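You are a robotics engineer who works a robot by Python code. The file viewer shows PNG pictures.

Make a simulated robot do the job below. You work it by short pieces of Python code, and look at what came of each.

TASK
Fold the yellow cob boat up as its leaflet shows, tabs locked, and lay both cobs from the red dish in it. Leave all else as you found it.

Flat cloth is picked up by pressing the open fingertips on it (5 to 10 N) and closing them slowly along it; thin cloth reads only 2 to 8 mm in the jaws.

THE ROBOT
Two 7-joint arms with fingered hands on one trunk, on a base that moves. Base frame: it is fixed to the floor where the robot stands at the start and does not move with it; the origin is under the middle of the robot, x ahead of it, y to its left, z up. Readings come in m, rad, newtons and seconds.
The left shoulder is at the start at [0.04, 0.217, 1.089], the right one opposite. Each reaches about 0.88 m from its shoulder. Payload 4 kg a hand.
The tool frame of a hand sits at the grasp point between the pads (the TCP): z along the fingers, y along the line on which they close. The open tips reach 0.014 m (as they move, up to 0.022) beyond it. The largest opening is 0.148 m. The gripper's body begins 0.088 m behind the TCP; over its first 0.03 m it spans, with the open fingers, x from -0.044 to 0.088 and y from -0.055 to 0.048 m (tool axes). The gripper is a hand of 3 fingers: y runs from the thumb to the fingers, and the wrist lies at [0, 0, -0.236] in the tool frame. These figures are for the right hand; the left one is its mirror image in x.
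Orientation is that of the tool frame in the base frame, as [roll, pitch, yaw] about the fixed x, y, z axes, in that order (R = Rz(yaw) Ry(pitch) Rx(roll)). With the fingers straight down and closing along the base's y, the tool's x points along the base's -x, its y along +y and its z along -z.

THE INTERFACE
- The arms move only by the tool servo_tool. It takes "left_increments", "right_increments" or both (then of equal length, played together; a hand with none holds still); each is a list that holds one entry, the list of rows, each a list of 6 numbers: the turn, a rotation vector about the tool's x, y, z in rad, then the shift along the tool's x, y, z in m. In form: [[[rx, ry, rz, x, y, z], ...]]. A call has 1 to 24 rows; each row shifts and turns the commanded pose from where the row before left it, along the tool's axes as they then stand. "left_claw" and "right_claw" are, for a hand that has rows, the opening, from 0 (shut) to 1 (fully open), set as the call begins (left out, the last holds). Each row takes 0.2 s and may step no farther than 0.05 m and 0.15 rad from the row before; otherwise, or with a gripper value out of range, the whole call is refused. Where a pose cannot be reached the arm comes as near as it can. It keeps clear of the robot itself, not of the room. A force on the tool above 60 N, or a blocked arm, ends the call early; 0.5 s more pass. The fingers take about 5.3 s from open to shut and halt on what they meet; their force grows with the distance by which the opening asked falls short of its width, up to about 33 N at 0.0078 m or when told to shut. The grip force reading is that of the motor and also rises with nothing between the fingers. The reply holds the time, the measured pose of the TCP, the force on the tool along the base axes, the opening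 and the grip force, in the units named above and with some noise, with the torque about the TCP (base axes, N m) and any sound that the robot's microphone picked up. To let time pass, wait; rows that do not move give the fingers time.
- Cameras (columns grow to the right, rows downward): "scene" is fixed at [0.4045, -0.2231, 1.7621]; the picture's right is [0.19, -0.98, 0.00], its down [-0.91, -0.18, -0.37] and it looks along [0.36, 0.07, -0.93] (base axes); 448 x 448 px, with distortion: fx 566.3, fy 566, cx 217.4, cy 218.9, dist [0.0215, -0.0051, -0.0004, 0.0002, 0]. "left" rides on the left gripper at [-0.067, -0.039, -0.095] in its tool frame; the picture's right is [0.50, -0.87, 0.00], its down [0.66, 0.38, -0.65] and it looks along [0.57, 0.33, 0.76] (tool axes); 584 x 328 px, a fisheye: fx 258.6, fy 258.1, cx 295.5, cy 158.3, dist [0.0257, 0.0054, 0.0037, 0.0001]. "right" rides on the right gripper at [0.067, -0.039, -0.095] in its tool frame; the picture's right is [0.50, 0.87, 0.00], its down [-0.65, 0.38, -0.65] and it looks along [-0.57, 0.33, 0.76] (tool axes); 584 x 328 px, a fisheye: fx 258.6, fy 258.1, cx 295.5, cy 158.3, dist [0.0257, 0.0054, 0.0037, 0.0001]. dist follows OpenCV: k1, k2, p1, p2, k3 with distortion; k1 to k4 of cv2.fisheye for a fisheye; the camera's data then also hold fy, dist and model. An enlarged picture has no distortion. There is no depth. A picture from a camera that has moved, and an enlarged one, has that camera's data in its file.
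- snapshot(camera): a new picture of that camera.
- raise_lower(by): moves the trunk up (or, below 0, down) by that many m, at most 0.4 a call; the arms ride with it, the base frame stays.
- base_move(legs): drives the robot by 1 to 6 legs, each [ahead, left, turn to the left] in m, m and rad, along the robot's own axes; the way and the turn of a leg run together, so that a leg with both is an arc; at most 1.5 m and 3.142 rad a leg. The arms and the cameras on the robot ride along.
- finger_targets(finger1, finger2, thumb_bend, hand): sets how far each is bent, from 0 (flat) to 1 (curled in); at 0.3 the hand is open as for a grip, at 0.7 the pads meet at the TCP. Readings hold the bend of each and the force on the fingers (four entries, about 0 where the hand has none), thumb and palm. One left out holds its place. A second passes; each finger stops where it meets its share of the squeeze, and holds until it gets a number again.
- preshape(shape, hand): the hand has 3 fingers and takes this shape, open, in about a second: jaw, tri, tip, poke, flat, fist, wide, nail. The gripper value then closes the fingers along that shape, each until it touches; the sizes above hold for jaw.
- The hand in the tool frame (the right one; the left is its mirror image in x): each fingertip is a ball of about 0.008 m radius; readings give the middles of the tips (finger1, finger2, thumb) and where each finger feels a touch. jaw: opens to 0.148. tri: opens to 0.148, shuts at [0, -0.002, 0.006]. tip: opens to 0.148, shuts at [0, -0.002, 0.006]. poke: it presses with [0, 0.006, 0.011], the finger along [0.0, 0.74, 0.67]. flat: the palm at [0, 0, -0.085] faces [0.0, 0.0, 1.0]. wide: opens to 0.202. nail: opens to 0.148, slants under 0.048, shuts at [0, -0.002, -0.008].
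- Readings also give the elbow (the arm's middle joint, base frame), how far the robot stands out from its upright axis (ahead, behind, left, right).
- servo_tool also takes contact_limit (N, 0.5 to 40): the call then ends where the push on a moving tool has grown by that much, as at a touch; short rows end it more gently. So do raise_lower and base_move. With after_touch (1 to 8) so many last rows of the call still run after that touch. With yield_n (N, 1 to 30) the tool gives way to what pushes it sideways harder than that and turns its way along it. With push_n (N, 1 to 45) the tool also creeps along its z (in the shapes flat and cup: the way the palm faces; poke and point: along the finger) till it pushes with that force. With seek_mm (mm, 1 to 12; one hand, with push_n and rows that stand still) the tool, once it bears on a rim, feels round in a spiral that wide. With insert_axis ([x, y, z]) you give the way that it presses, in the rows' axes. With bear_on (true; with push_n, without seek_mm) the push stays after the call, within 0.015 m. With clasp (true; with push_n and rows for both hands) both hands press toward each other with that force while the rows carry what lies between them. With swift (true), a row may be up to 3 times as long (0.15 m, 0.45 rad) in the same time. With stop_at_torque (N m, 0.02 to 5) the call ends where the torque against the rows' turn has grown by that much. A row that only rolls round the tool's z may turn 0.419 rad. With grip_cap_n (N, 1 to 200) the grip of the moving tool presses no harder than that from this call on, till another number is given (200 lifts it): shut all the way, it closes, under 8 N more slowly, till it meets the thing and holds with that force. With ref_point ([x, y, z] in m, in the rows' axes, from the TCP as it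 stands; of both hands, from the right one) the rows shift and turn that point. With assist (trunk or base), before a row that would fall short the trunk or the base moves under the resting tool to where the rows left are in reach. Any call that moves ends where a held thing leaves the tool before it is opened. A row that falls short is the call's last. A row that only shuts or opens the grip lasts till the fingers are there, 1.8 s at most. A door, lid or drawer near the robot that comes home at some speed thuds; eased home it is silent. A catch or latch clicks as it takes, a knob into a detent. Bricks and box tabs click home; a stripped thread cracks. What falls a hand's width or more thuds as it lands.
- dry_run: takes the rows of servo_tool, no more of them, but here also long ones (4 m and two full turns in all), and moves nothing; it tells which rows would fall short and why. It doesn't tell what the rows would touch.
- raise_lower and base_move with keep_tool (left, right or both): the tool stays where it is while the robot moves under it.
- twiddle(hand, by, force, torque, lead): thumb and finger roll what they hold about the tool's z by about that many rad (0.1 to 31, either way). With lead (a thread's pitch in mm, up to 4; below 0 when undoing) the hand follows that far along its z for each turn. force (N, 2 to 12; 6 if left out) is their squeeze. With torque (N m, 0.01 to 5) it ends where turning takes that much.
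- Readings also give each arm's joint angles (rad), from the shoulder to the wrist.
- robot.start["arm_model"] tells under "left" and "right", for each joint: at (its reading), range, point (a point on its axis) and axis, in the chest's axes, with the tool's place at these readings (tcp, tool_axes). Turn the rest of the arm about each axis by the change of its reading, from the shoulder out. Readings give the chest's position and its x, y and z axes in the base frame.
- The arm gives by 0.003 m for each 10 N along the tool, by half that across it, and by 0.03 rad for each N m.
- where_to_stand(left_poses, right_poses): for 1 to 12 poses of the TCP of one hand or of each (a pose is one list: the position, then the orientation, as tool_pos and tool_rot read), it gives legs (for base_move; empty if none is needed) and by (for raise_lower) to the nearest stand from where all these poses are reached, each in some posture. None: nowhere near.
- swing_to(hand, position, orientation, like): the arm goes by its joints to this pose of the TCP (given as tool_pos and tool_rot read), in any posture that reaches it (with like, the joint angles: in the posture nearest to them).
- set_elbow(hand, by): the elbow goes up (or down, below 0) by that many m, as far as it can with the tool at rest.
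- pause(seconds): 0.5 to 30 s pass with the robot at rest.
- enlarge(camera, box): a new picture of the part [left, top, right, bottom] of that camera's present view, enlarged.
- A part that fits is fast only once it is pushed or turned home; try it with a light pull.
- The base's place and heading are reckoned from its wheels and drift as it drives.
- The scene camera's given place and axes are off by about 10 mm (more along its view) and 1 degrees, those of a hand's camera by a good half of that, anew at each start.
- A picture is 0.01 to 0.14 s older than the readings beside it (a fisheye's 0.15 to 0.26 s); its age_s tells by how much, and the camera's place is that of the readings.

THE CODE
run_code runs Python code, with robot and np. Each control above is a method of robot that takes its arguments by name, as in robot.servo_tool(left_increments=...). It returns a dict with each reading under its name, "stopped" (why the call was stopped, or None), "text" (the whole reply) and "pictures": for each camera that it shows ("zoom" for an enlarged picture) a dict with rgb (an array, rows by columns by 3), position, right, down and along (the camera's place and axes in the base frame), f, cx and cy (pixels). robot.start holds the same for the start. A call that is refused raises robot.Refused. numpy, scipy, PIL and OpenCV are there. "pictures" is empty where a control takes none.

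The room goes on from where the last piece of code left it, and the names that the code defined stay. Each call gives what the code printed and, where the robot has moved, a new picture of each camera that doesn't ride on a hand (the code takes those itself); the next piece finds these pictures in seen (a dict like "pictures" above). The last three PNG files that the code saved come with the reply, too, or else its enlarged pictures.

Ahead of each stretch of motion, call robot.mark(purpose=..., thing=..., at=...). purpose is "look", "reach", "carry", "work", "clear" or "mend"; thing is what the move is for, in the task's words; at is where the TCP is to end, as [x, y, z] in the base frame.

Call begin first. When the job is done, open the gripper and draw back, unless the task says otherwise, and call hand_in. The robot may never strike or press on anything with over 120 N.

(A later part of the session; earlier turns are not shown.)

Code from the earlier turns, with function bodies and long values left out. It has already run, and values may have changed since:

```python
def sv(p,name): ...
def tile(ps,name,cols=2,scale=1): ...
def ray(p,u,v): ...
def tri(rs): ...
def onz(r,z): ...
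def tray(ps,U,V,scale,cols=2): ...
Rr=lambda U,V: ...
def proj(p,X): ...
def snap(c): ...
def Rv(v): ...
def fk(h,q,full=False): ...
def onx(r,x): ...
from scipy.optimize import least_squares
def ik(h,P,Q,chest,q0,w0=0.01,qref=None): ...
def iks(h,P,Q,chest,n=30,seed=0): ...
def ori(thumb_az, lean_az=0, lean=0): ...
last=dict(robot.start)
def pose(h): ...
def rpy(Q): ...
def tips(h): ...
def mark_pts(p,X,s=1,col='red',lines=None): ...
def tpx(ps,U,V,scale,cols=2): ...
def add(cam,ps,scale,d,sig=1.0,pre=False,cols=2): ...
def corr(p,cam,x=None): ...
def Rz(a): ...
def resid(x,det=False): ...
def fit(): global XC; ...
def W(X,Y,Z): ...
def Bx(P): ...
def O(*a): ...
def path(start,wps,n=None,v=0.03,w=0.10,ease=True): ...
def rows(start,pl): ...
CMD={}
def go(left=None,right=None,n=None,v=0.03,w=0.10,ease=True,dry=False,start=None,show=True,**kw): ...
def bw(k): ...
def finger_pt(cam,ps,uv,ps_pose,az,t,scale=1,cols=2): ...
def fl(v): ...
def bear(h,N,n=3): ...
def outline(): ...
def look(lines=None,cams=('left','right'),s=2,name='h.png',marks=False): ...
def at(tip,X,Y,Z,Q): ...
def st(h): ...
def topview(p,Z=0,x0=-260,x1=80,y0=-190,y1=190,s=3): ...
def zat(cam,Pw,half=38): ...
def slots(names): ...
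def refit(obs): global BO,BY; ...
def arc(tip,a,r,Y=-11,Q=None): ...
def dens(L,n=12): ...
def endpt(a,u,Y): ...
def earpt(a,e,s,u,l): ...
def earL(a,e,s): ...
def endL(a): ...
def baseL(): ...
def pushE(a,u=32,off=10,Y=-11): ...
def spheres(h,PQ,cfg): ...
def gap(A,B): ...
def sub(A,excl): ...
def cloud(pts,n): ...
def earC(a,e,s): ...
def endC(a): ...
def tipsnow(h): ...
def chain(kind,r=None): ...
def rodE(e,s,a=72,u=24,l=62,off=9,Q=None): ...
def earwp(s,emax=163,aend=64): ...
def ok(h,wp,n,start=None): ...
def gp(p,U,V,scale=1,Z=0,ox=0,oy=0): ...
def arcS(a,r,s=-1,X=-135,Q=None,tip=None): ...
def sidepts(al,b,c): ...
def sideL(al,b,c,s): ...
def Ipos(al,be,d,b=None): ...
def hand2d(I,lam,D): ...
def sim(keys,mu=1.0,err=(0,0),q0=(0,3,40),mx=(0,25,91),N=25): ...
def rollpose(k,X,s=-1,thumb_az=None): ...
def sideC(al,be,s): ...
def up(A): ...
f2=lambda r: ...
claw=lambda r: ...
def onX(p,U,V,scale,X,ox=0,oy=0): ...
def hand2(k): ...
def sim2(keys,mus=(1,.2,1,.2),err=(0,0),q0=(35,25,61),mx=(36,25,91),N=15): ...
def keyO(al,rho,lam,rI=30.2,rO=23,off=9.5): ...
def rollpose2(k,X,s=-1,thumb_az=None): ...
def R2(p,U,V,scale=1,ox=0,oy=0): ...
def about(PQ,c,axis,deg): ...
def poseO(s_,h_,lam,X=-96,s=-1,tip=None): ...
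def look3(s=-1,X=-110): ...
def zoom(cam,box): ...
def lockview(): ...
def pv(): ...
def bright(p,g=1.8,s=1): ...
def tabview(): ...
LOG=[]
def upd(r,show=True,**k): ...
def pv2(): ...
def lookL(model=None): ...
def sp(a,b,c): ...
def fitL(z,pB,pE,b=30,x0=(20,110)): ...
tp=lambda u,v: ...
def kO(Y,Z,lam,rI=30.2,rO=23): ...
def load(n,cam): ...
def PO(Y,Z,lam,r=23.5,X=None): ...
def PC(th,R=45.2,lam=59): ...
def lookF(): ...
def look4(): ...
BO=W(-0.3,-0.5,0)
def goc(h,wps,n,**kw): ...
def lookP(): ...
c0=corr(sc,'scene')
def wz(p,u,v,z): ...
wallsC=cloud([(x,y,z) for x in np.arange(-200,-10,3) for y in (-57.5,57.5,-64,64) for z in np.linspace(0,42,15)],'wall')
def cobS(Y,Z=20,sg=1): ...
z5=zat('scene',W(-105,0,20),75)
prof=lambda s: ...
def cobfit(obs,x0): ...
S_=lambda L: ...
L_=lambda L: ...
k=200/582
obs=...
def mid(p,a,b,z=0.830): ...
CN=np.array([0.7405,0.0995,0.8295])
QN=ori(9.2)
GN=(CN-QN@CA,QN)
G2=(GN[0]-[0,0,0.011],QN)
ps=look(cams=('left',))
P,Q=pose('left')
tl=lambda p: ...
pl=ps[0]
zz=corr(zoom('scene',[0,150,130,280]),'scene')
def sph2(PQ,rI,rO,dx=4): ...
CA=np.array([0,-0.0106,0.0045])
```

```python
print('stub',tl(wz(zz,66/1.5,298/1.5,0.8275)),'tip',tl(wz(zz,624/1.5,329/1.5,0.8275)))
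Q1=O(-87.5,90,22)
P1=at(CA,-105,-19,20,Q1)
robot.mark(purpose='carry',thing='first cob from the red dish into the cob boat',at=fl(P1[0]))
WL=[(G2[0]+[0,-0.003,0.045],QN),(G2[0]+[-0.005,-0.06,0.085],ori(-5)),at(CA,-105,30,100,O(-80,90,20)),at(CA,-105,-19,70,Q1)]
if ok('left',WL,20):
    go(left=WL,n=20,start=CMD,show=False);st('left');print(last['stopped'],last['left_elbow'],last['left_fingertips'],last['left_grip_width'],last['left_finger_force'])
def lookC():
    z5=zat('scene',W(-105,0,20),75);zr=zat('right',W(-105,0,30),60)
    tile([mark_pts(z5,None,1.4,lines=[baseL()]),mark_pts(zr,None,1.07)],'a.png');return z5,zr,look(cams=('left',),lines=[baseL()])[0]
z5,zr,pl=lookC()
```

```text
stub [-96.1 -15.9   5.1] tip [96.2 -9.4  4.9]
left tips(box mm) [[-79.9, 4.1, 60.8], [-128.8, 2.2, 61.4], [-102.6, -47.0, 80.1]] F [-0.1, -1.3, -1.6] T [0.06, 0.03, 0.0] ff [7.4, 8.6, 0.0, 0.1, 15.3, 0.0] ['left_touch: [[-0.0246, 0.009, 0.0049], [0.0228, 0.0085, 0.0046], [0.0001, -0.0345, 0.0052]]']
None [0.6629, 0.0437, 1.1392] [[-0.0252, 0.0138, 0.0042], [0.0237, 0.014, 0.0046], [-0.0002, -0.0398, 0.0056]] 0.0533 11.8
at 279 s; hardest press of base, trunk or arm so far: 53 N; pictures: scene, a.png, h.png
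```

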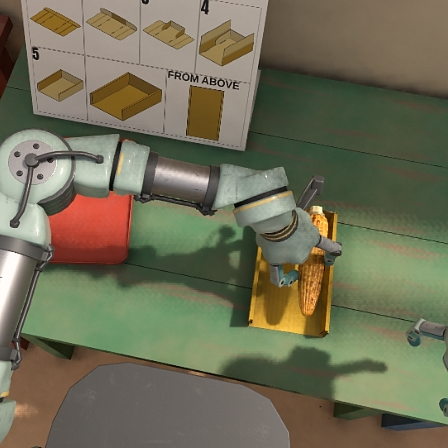

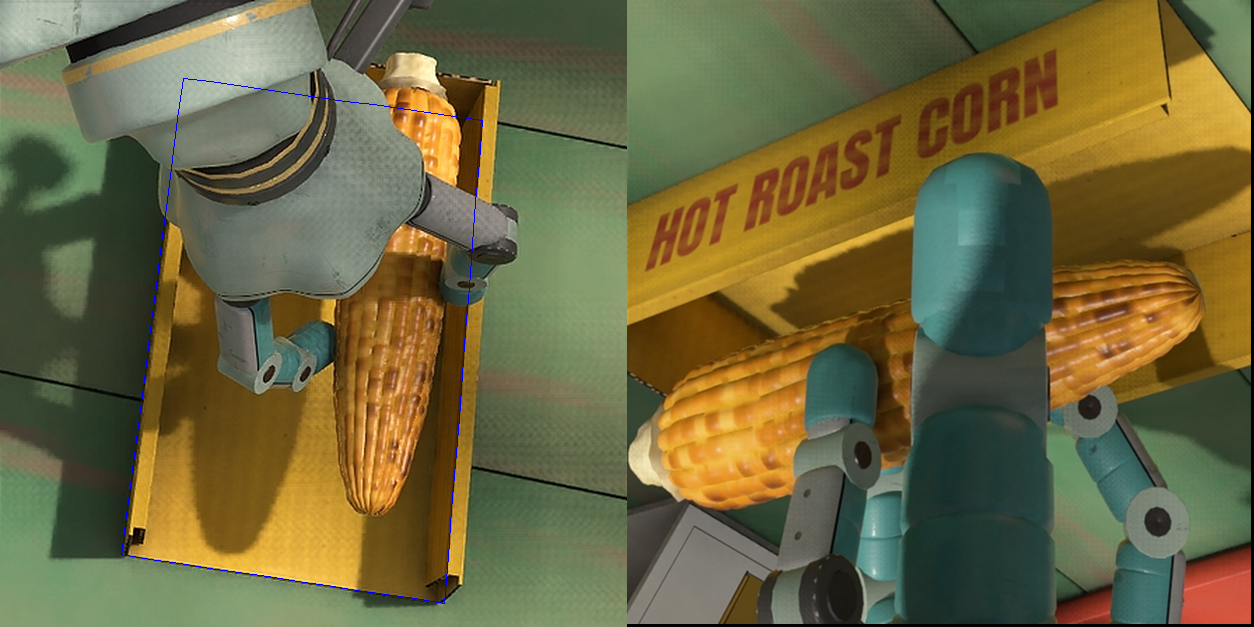

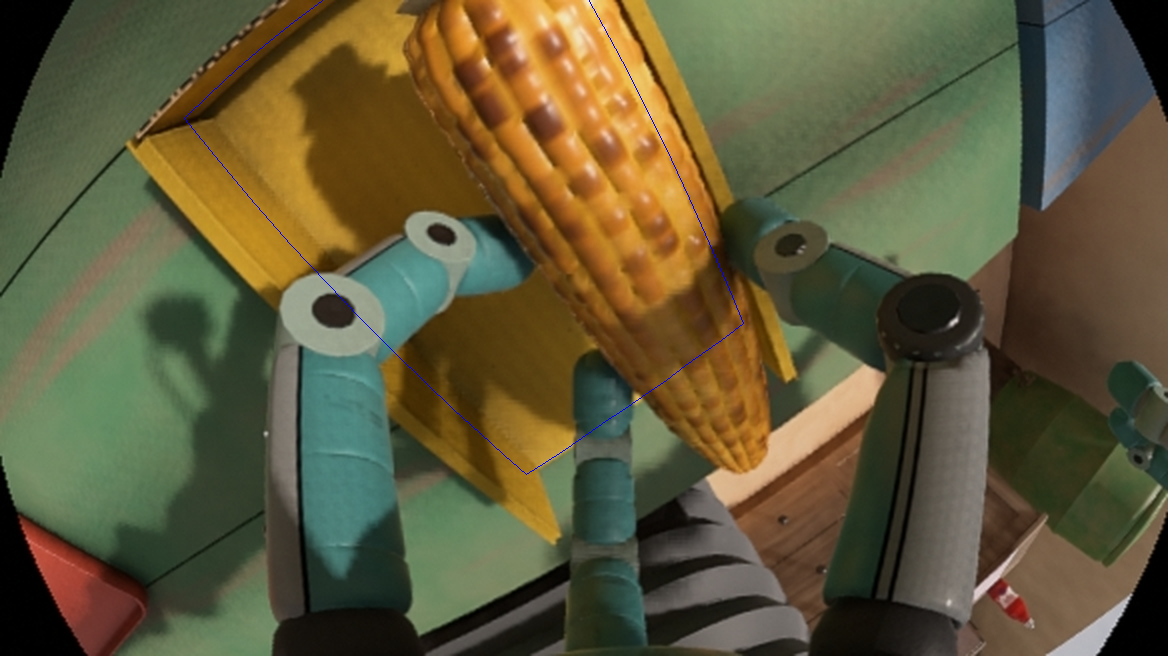

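```python
a_=gp(z5,411,53,1.4,82);b_=gp(z5,370,516,1.4,71);print(a_,b_)
print('wall corners by left cam',gp(pl,793,378,2,42),gp(pl,557,542,2,42),gp(pl,128,143,2,42))
dx=min(0,-8-a_[0]);X1=-105+dx;print(X1)
CA=np.array([0,-0.0128,0.0048])
if a_[0]<-1 and b_[0]>-211:
    go(left=[at(CA,X1,-19.5,27,Q1)],n=5,start=CMD,contact_limit=5,show=False);st('left');print(last['stopped'])
    if not last['stopped']:
        go(left=[at(CA,X1,-19.5,18.5,Q1)],n=4,start=CMD,contact_limit=2.5,show=False);st('left');print(last['stopped'])
z5,zr,pl=lookC()
```

```text
[ -9.9749 -20.9906] [-196.822   -22.8812]
wall corners by left cam [-208.3374  -59.049 ] [-207.6647   58.6344] [-23.7566  52.3146]
-105
left tips(box mm) [[-80.9, 6.2, 16.3], [-129.7, 4.4, 16.9], [-103.5, -44.9, 35.6]] F [0.8, 0.2, -1.3] T [0.07, 0.05, -0.01] ff [7.4, 8.7, 0.0, 0.1, 15.4, 0.1] ['left_touch: [[-0.0254, 0.0086, 0.0052], [0.0224, 0.0088, 0.0045], [0.0, -0.0351, 0.0065]]']
None
left tips(box mm) [[-81.1, 7.0, 14.2], [-130.0, 5.2, 14.6], [-103.8, -44.1, 33.4]] F [0.1, 0.0, -0.4] T [-0.01, -0.08, 0.0] ff [7.6, 8.0, 0.0, 0.0, 15.2, 0.1] ['left_touch: [[-0.0252, 0.0081, 0.0047], [0.0233, 0.0084, 0.0057], [0.0003, -0.0347, 0.0066]]']
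stopped in row 4 (left hand): the force on the tool changed by as much as was asked; the commanded pose now lies on the row's line, as far along as the tool got
at 284 s; hardest press of base, trunk or arm so far: 53 N; pictures: scene, a.png, h.png
```

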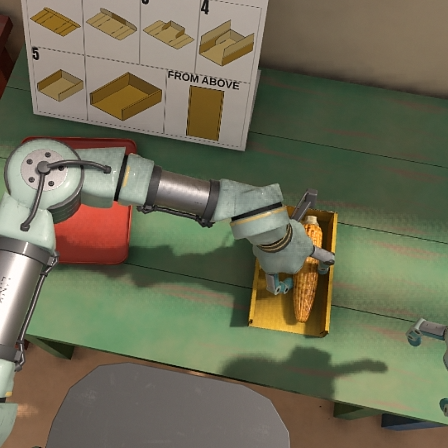

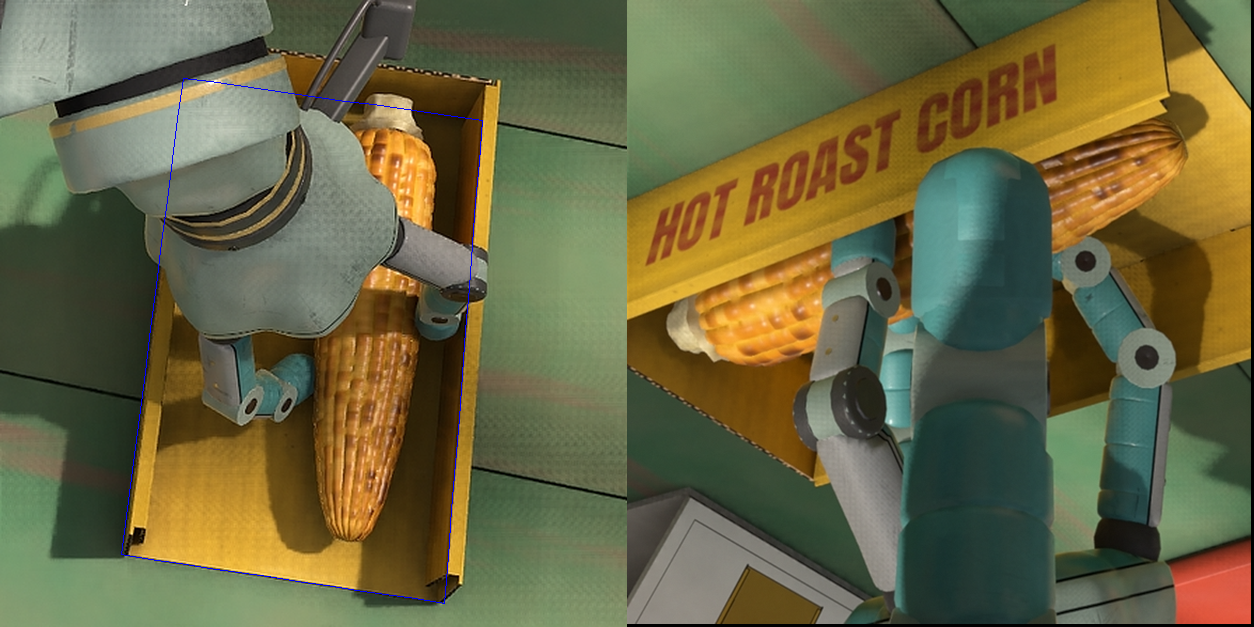

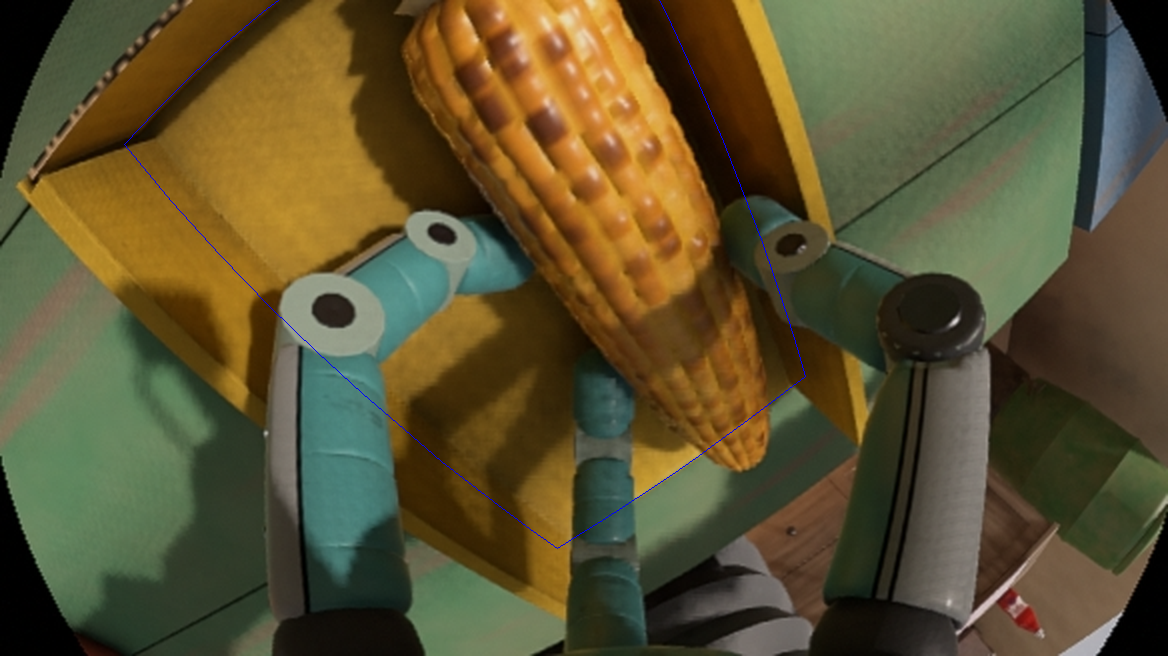

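```python
def rayF(p,u,v):
    o=np.array(p['position']);C=np.array([p['right'],p['down'],p['along']]).T
    D=lambda x:C@np.r_[np.sinc(np.hypot(*x)/np.pi)*x,np.cos(np.hypot(*x))]
    s=least_squares(lambda x:proj(p,o+D(x))[0]-[u,v],np.array([u-p['cx'],v-p['cy']])/p['f']);return o,D(s.x)
print(Bx(onz(rayF(pl,20/2,187/2),BO[2]+.044)),gp(pl,20,187,2,44))
robot.mark(purpose='clear',thing='first cob, rolled to the right wall of the cob boat',at=fl(W(-105,-20,100)))
P,Q=pose('left');TT=np.array([0,-0.0405,0.006]);Q2=O(-90,90,33)
go(left=[(P+[0,0.001,0.0005],Q)],n=3,left_claw=claw(40.5),grip_cap_n=200,show=False);st('left');print(last['stopped'])
goc('left',[at(TT,-104,-42,55,Q2),at(TT,-104,-57,66,Q2),at(TT,-104,-55,115,O(-90,90,28))],11,start=CMD);st('left');print(last['stopped'],last['left_elbow'])
CF=np.array([0.8400,0.1140,0.8275]);QF=ori(11,191,5);CA=np.array([0,-0.0106,0.0065])
GF=(CF-QF@CA,QF)
robot.mark(purpose='reach',thing='far cob in the red dish',at=fl(GF[0]))
WL=[(np.array([0.77,-0.06,0.935]),ori(-30,90,8)),(GF[0]+[-0.004,0,0.06],QF)]
if ok('left',WL,17):
    go(left=WL,n=17,start=CMD,left_claw=claw(46),show=False);print(last['stopped'],last['left_elbow'])
pl=corr(snap('left'),'left');z5=zat('scene',W(-105,0,20),75);zz=corr(zoom('scene',[0,100,150,250]),'scene')
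tile([mark_pts(z5,None,1.4,lines=[baseL()]),mark_pts(zz,None,1.4)],'a.png')
tile([mark_pts(pl,np.array([CF+t*np.array([-0.19,0.982,0]) for t in (-.096,-.06,-.03,0,.03,.06)]),2)],'h.png',cols=1)
```

```text
[ 0.191  64.0885 44.    ] [-22.4709  47.095 ]
left tips(box mm) [[-77.0, 11.5, 10.9], [-135.5, 9.3, 13.3], [-105.0, -44.2, 34.0]] F [-0.3, 0.8, -0.3] T [-0.02, 0.0, -0.01] ff [0.3, 0.2, 0.1, 0.0, 0.3, 0.0] ['left_touch: [-, -, [0.0003, -0.0336, 0.0073]]']
None
left tips(box mm) [[-68.9, -2.0, 83.6], [-136.6, -1.0, 85.2], [-103.4, -55.9, 113.4]] F [-0.5, -0.2, 0.3] T [-0.02, 0.02, 0.0] ff [0.1, 0.0, 0.0, 0.0, 0.0, 0.0] []
None [0.6625, 0.0582, 1.1418]
None [0.5778, 0.2698, 1.179]
at 292 s; hardest press of base, trunk or arm so far: 53 N; pictures: scene, a.png, h.png
```

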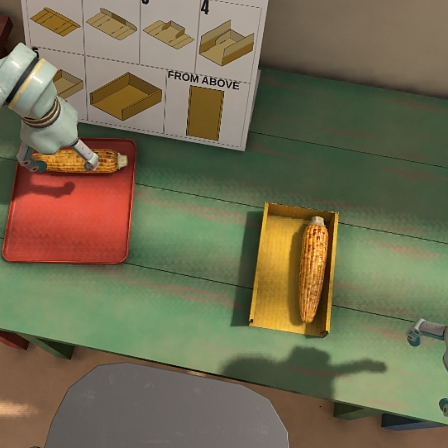

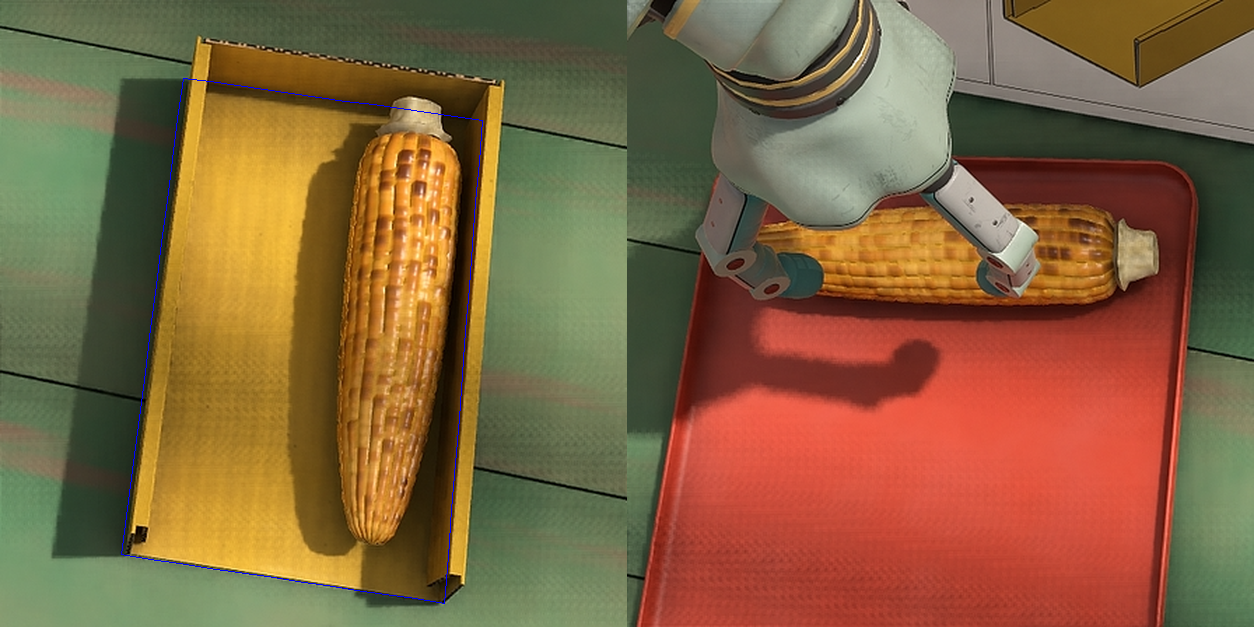

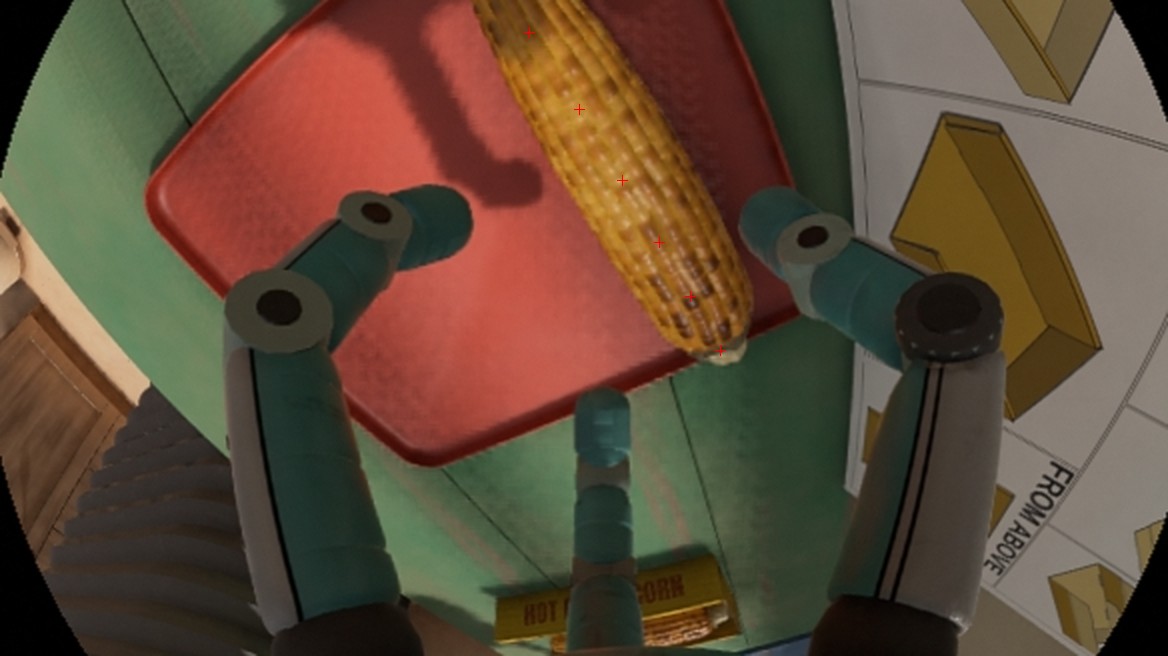

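```python
CF=np.array([0.8420,0.1140,0.8275]);GF=(CF-QF@CA,QF)
go(left=[GF],n=5,start=CMD,left_claw=claw(46),contact_limit=8,show=False);st('left');print(last['stopped'])
upd(robot.servo_tool(left_increments=[[[0]*6]],left_claw=0,grip_cap_n=12),False);st('left');print(last['left_fingertips'],last['left_grip_width'],last['left_finger_force'])
pl=look(cams=('left',))[0]
obs=[((0,63.7,44),(201,39)),((0,-63.7,44),(502,84)),((-211,63,0),(127,552)),((-211,-63,0),(442,603)),((-211,-63.7,44),(462,584))]
refit([(m[:2],gp(z5,*uv,1.4,m[2])) for m,uv in obs])
print('cob1 sides',[(gp(z5,*a,1.4,23).round(0).tolist(),gp(z5,*b,1.4,23).round(0).tolist()) for a,b in (((354,180),(460,190)),((342,310),(444,322)),((337,440),(424,450)))],gp(z5,370,545,1.4,22))
zz=corr(zoom('scene',[0,100,150,250]),'scene');tile([mark_pts(zz,None,1.5)],'a.png',cols=1)
```

```text
left tips(box mm) [[-1.4, 453.6, 21.2], [11.9, 375.2, 20.5], [72.9, 425.7, 25.9]] F [-0.6, 0.1, 0.0] T [0.03, 0.0, 0.01] ff [0.0, 0.0, 0.1, 0.1, 0.1, 0.0] []
None
left tips(box mm) [[8.3, 439.2, 21.3], [15.4, 391.9, 22.5], [65.6, 423.9, 25.5]] F [-0.9, 0.0, 0.3] T [-0.02, 0.03, -0.01] ff [8.2, 6.0, 0.0, 0.0, 13.8, 0.0] ['left_touch: [[-0.0244, 0.0104, 0.0052], [0.0238, 0.0106, 0.0046], [0.0001, -0.0335, 0.0054]]']
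[[-0.0242, 0.0162, 0.0056], [0.0236, 0.0167, 0.0043], [0.0001, -0.0381, 0.0059]] 0.0541 12.2
shift [ 0.1217 -1.8034] turn deg -0.4087953617648595 res 1.1161772658708706
cob1 sides [([-45.0, -9.0], [-42.0, -53.0]), ([-102.0, -9.0], [-101.0, -51.0]), ([-157.0, -13.0], [-155.0, -48.0])] [-196.771   -30.2246]
at 297 s; hardest press of base, trunk or arm so far: 53 N; pictures: scene, h.png, a.png
```

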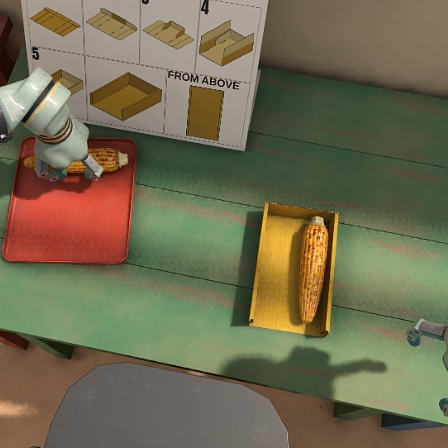

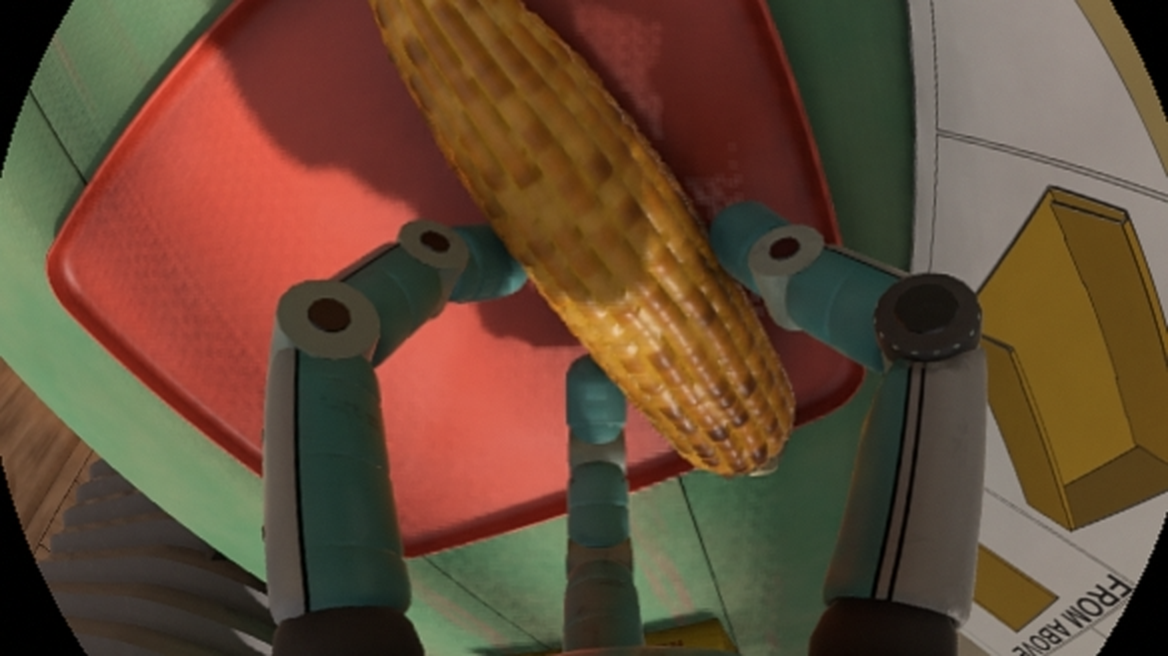

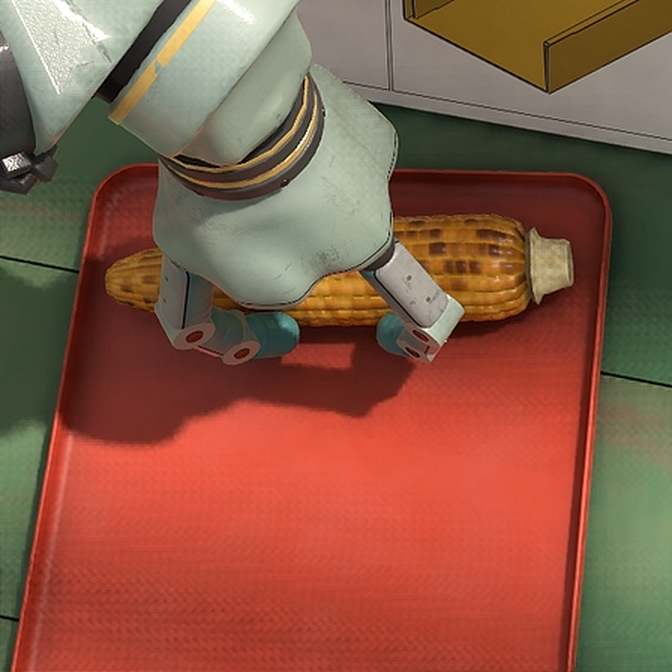

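```python
P,Q=pose('left')
print('tip',tl(wz(zz,105/1.5,279/1.5,0.8275)),'stub',tl(wz(zz,573/1.5,263/1.5,0.8275)))
CA=np.array([0,-0.0115,0.005])
def sph3(PQ,rI,rO):
    S,n=spheres('left',PQ,[('jaw',rI),('jaw',rI),('jaw',rO)])
    for i in range(3): S[18*i+12:18*i+18,3]=np.linspace(8.5,6.5,6)
    return S,n
wallsC=cloud([(x,y,z) for x in np.arange(-180,-30,3) for y in (57.8,64) for z in np.linspace(0,43,15)],'wall')
for h in (4,8,12,16,20):
    res=sorted(((min(gap(S,wallsC)[0],gap(S,cobS(-30.5,22))[0]),tilt,Y) for tilt in (-30,-20,-10,-5,0,5,10,15,20,25,30) for Y in range(4,30,1) if np.hypot(Y+30.5,h)>43.5 for S in [sph3(at(CA,-104,Y,22+h,O(-90,90,tilt)),37,38.5)]),reverse=True);print(h,[(float(a),b,c) for a,b,c in res[:4]])
```

```text
tip [-92.2  -8.1   5.5] stub [ 98.9 -13.7   5.8]
4 [(-6.5, -5, 29), (-6.6, 5, 18), (-6.6, -10, 29), (-6.7, -5, 23)]
8 [(-4.8, -5, 22), (-4.9, 0, 20), (-5.3, 10, 16), (-5.4, 0, 19)]
12 [(-3.3, 0, 19), (-3.3, -5, 21), (-3.6, 0, 20), (-3.7, -5, 22)]
16 [(-1.3, 0, 19), (-1.4, 5, 17), (-1.5, 10, 15), (-1.6, 15, 11)]
20 [(1.3, 15, 10), (1.3, 10, 14), (1.2, 15, 11), (0.8, 20, 9)]
at 297 s; hardest press of base, trunk or arm so far: 53 N; pictures: none, as the robot has not moved
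```

```python
Q3=O(-91.5,90,0)
robot.mark(purpose='carry',thing='second cob from the red dish into the cob boat',at=fl(at(CA,-102,19,36,Q3)[0]))
WL=[(GF[0]+[-0.008,-0.002,0.04],QF),(GF[0]+[-0.06,-0.07,0.075],ori(0)),at(CA,-102,60,96,O(-82,90,0)),at(CA,-102,19,74,Q3)]
if ok('left',WL,20):
    go(left=WL,n=20,start=CMD,show=False);st('left');print(last['stopped'],last['left_elbow'],last['left_fingertips'],last['left_grip_width'],last['left_finger_force'])
z5,zr,pl=lookC()
```

```text
left tips(box mm) [[-77.2, 44.1, 73.8], [-125.8, 44.7, 73.3], [-103.0, -8.7, 73.0]] F [-0.1, -0.6, -1.9] T [0.05, 0.0, 0.01] ff [9.0, 5.9, 0.1, 0.0, 15.0, 0.0] ['left_touch: [[-0.0239, 0.0105, 0.0047], [0.0253, 0.009, 0.0051], [0.0001, -0.0334, 0.006]]']
None [0.6496, -0.012, 1.1873] [[-0.0239, 0.0146, 0.0048], [0.0247, 0.0142, 0.005], [0.0007, -0.0387, 0.0056]] 0.0541 12.5
at 302 s; hardest press of base, trunk or arm so far: 53 N; pictures: scene, a.png, h.png
```

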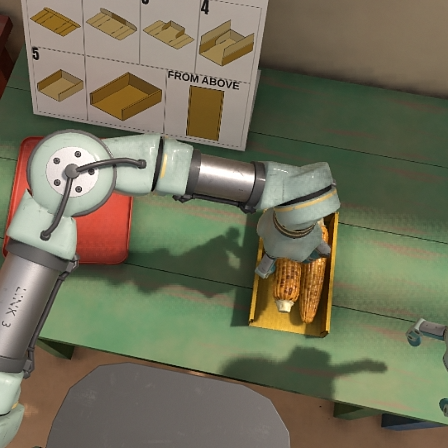

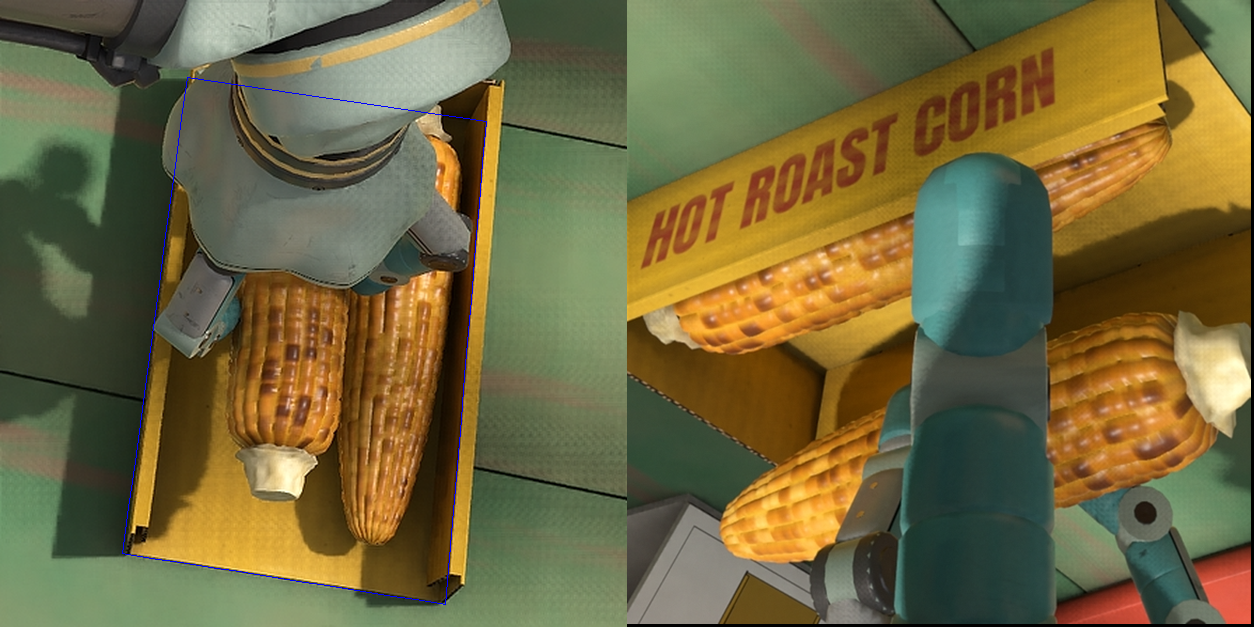

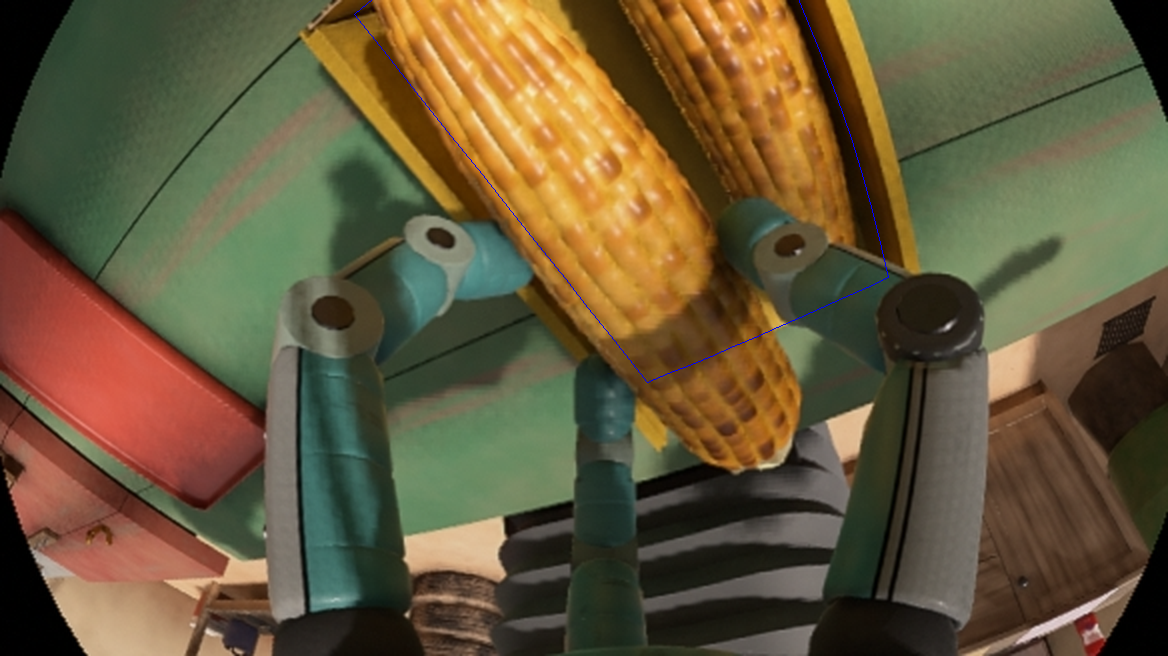

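```python
a_=gp(z5,273,495,1.4,75);print('stub',a_,'tip',gp(zr,722-627,533,1.07,73),'far-left corner',Bx(onz(rayF(pl,302/2,37/2),BO[2]+.044)))
X2=-102+min(0,-199-a_[0]);print(X2)
go(left=[at(CA,X2,21.5,48,Q3)],n=4,start=CMD,contact_limit=5,show=False);print(last['stopped'])
if not last['stopped']:
    go(left=[at(CA,X2,21.5,32,Q3)],n=6,start=CMD,contact_limit=2.5,show=False);print(last['stopped'])
st('left')
z5,zr,pl=lookC()
```

```text
stub [-195.5074   14.9547] tip [ 2.7394 28.5164] far-left corner [-1.8374 63.0259 44.    ]
-105.4925917635963
None
stopped in row 5 (left hand): the force on the tool changed by as much as was asked; the commanded pose now lies on the row's line, as far along as the tool got
left tips(box mm) [[-80.6, 46.1, 38.7], [-129.2, 46.9, 38.6], [-106.4, -6.6, 38.2]] F [-0.9, 0.3, -2.6] T [0.01, -0.04, -0.02] ff [9.3, 6.2, 0.0, 0.0, 15.4, 0.0] ['left_touch: [[-0.0247, 0.0104, 0.0052], [0.0247, 0.009, 0.0047], [-0.0003, -0.0338, 0.0061]]']
at 305 s; hardest press of base, trunk or arm so far: 53 N; pictures: scene, a.png, h.png
```

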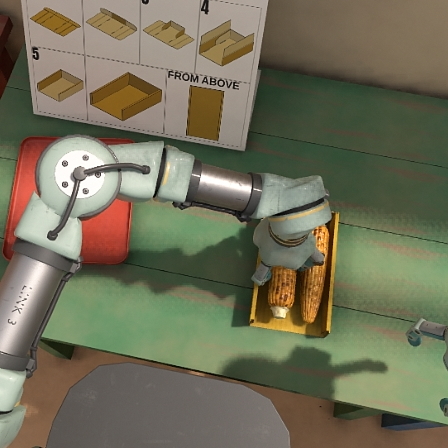

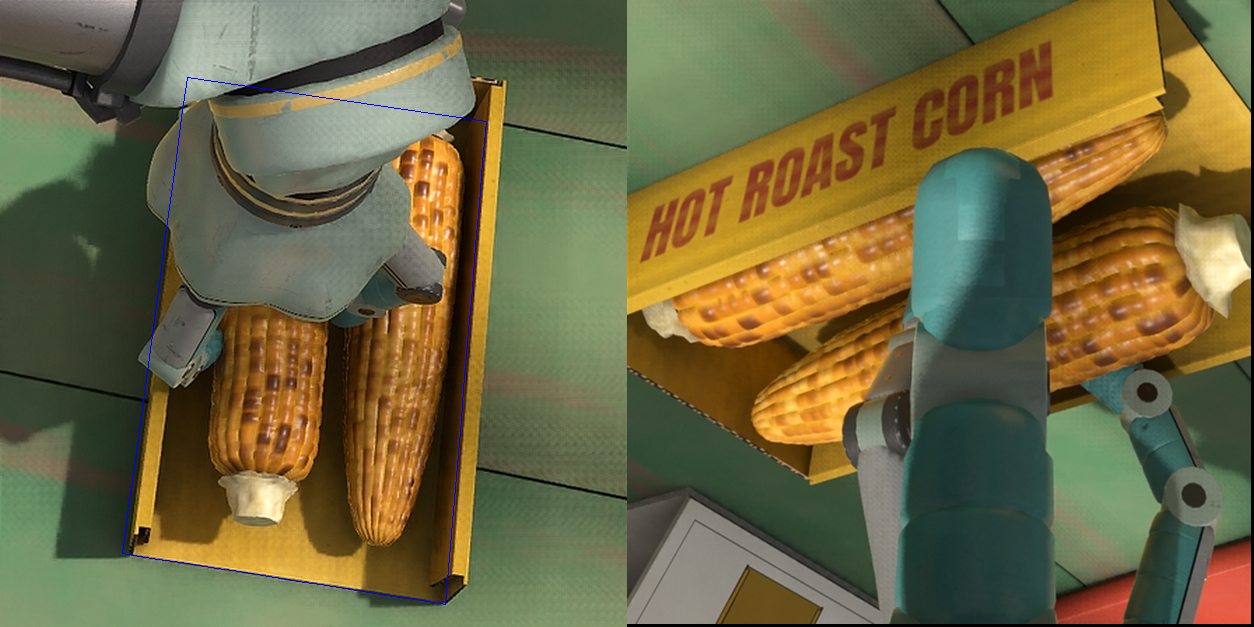

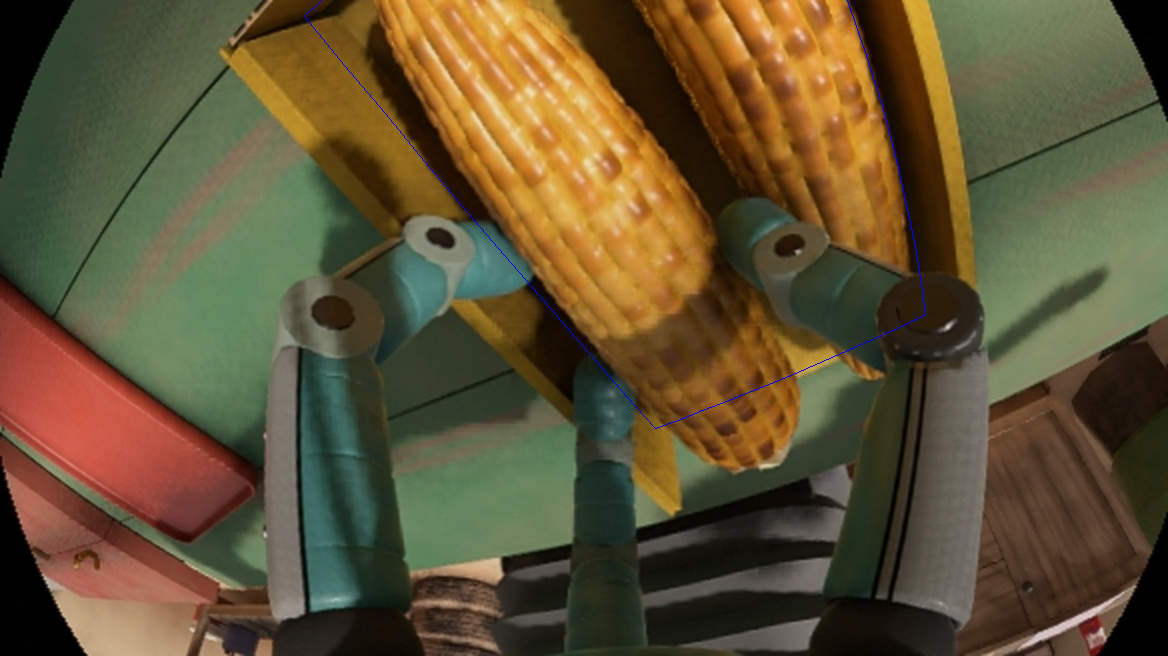

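```python
PLr=(np.array([0.60,-0.06,0.96]),ori(-10))
robot.mark(purpose='clear',thing='second cob in the cob boat',at=fl(PLr[0]))
P,Q=pose('left')
go(left=[(P+[0,-0.001,-0.001],Q)],n=4,left_claw=claw(39),grip_cap_n=200,show=False);st('left');print(last['stopped'],last['left_grip_width'])
if max(last['left_finger forces'])<2.5:
    goc('left',[(P+[0,-0.002,0.06],Q)],5);st('left');print(last['stopped'])
z5,zr,pl=lookC()
```

```text
left tips(box mm) [[-77.6, 48.6, 38.4], [-133.0, 48.2, 38.7], [-106.0, -11.3, 38.2]] F [-0.8, 1.2, 3.6] T [-0.09, 0.02, 0.0] ff [0.0, 0.8, 0.1, 0.1, 3.2, 0.1] ['left_touch: [-, [0.034, 0.0263, 0.0019], [-0.0022, -0.0481, 0.0119]]']
None 0.0615
at 307 s; hardest press of base, trunk or arm so far: 53 N; pictures: scene, a.png, h.png
```

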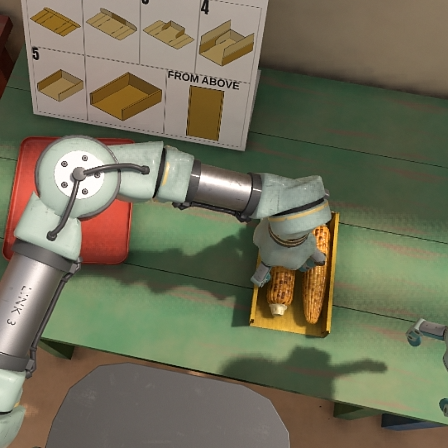

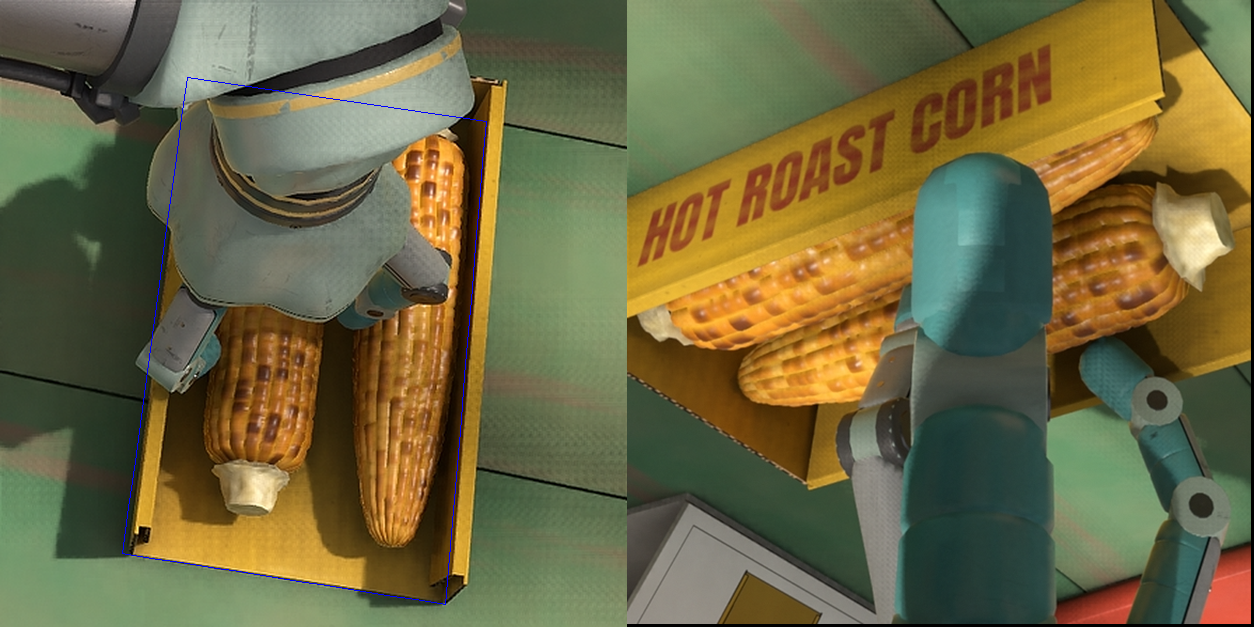

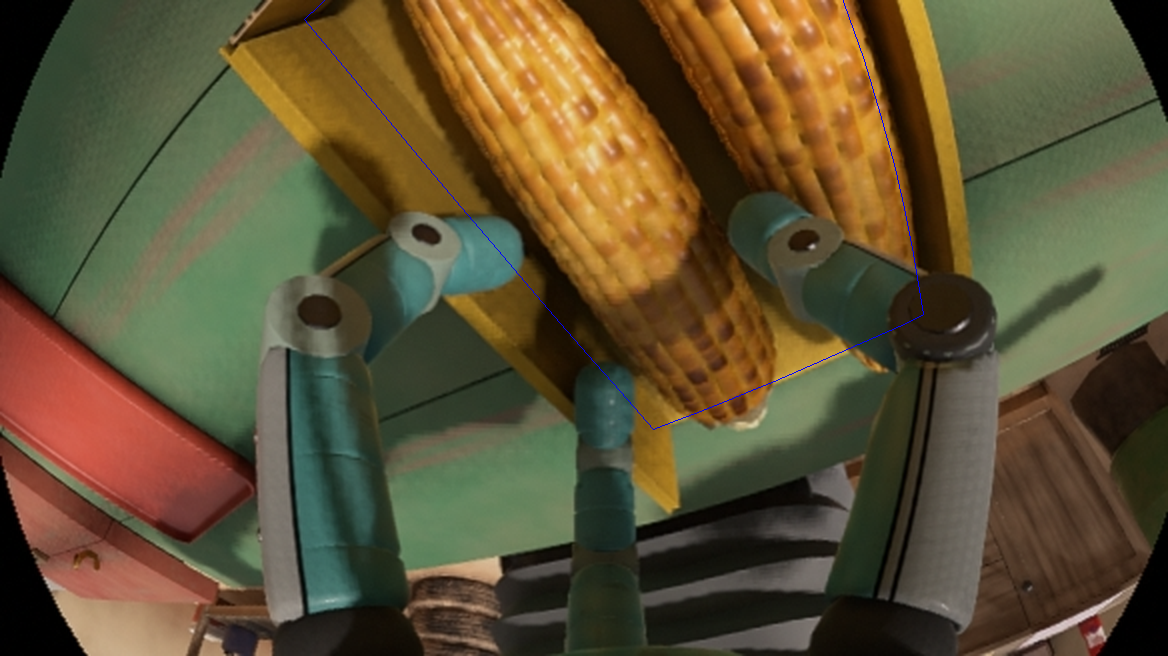

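```python
P,Q=pose('left')
goc('left',[(P+[0,-0.001,0.06],Q)],5);st('left');print(last['stopped'])
PLr=(np.array([0.58,-0.02,0.97]),ori(-30))
if ok('left',[PLr],12,start=CMD['left']):
    go(left=[PLr],n=12,start=CMD,left_claw=0.8,show=False);print(last['stopped'],last['left_elbow'])
upd(robot.pause(seconds=1.5),False)
z5=zat('scene',W(-105,0,20),75);za=zat('scene',W(-190,0,20),45);zb=zat('scene',W(-20,0,20),45);zc=zat('left',W(-105,0,20),45)
tile([mark_pts(z5,None,1.25),mark_pts(za,None,1.25)],'a.png');tile([mark_pts(zb,None,1.3),mark_pts(zc,None,1)],'b.png')
print(last['left_grip_width'],last['right_grip_width'],last['left_tool_pos'],last['right_tool_pos'])
print([(t.split('\n')[0],l) for t in LOG for l in t.split('\n') if 'heard' in l or 'leant' in l])
```

```text
left tips(box mm) [[-70.5, 49.4, 96.0], [-135.8, 50.2, 96.0], [-104.4, -8.4, 95.4]] F [0.0, 0.0, -0.2] T [0.01, 0.02, 0.01] ff [0.0, 0.1, 0.0, 0.0, 0.0, 0.0] []
None
None [0.5611, 0.2571, 1.2465]
0.1163 0.0898 [0.5793, -0.0208, 0.9703] [0.5672, -0.5285, 0.9554]
[('clock: 161.8', 'heard: click, click'), ('clock: 223.2', 'the left forearm leant on something, up to 57 N'), ('clock: 256.2', 'heard: click, click')]
at 313 s; hardest press of base, trunk or arm so far: 53 N; pictures: scene, a.png, b.png
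```

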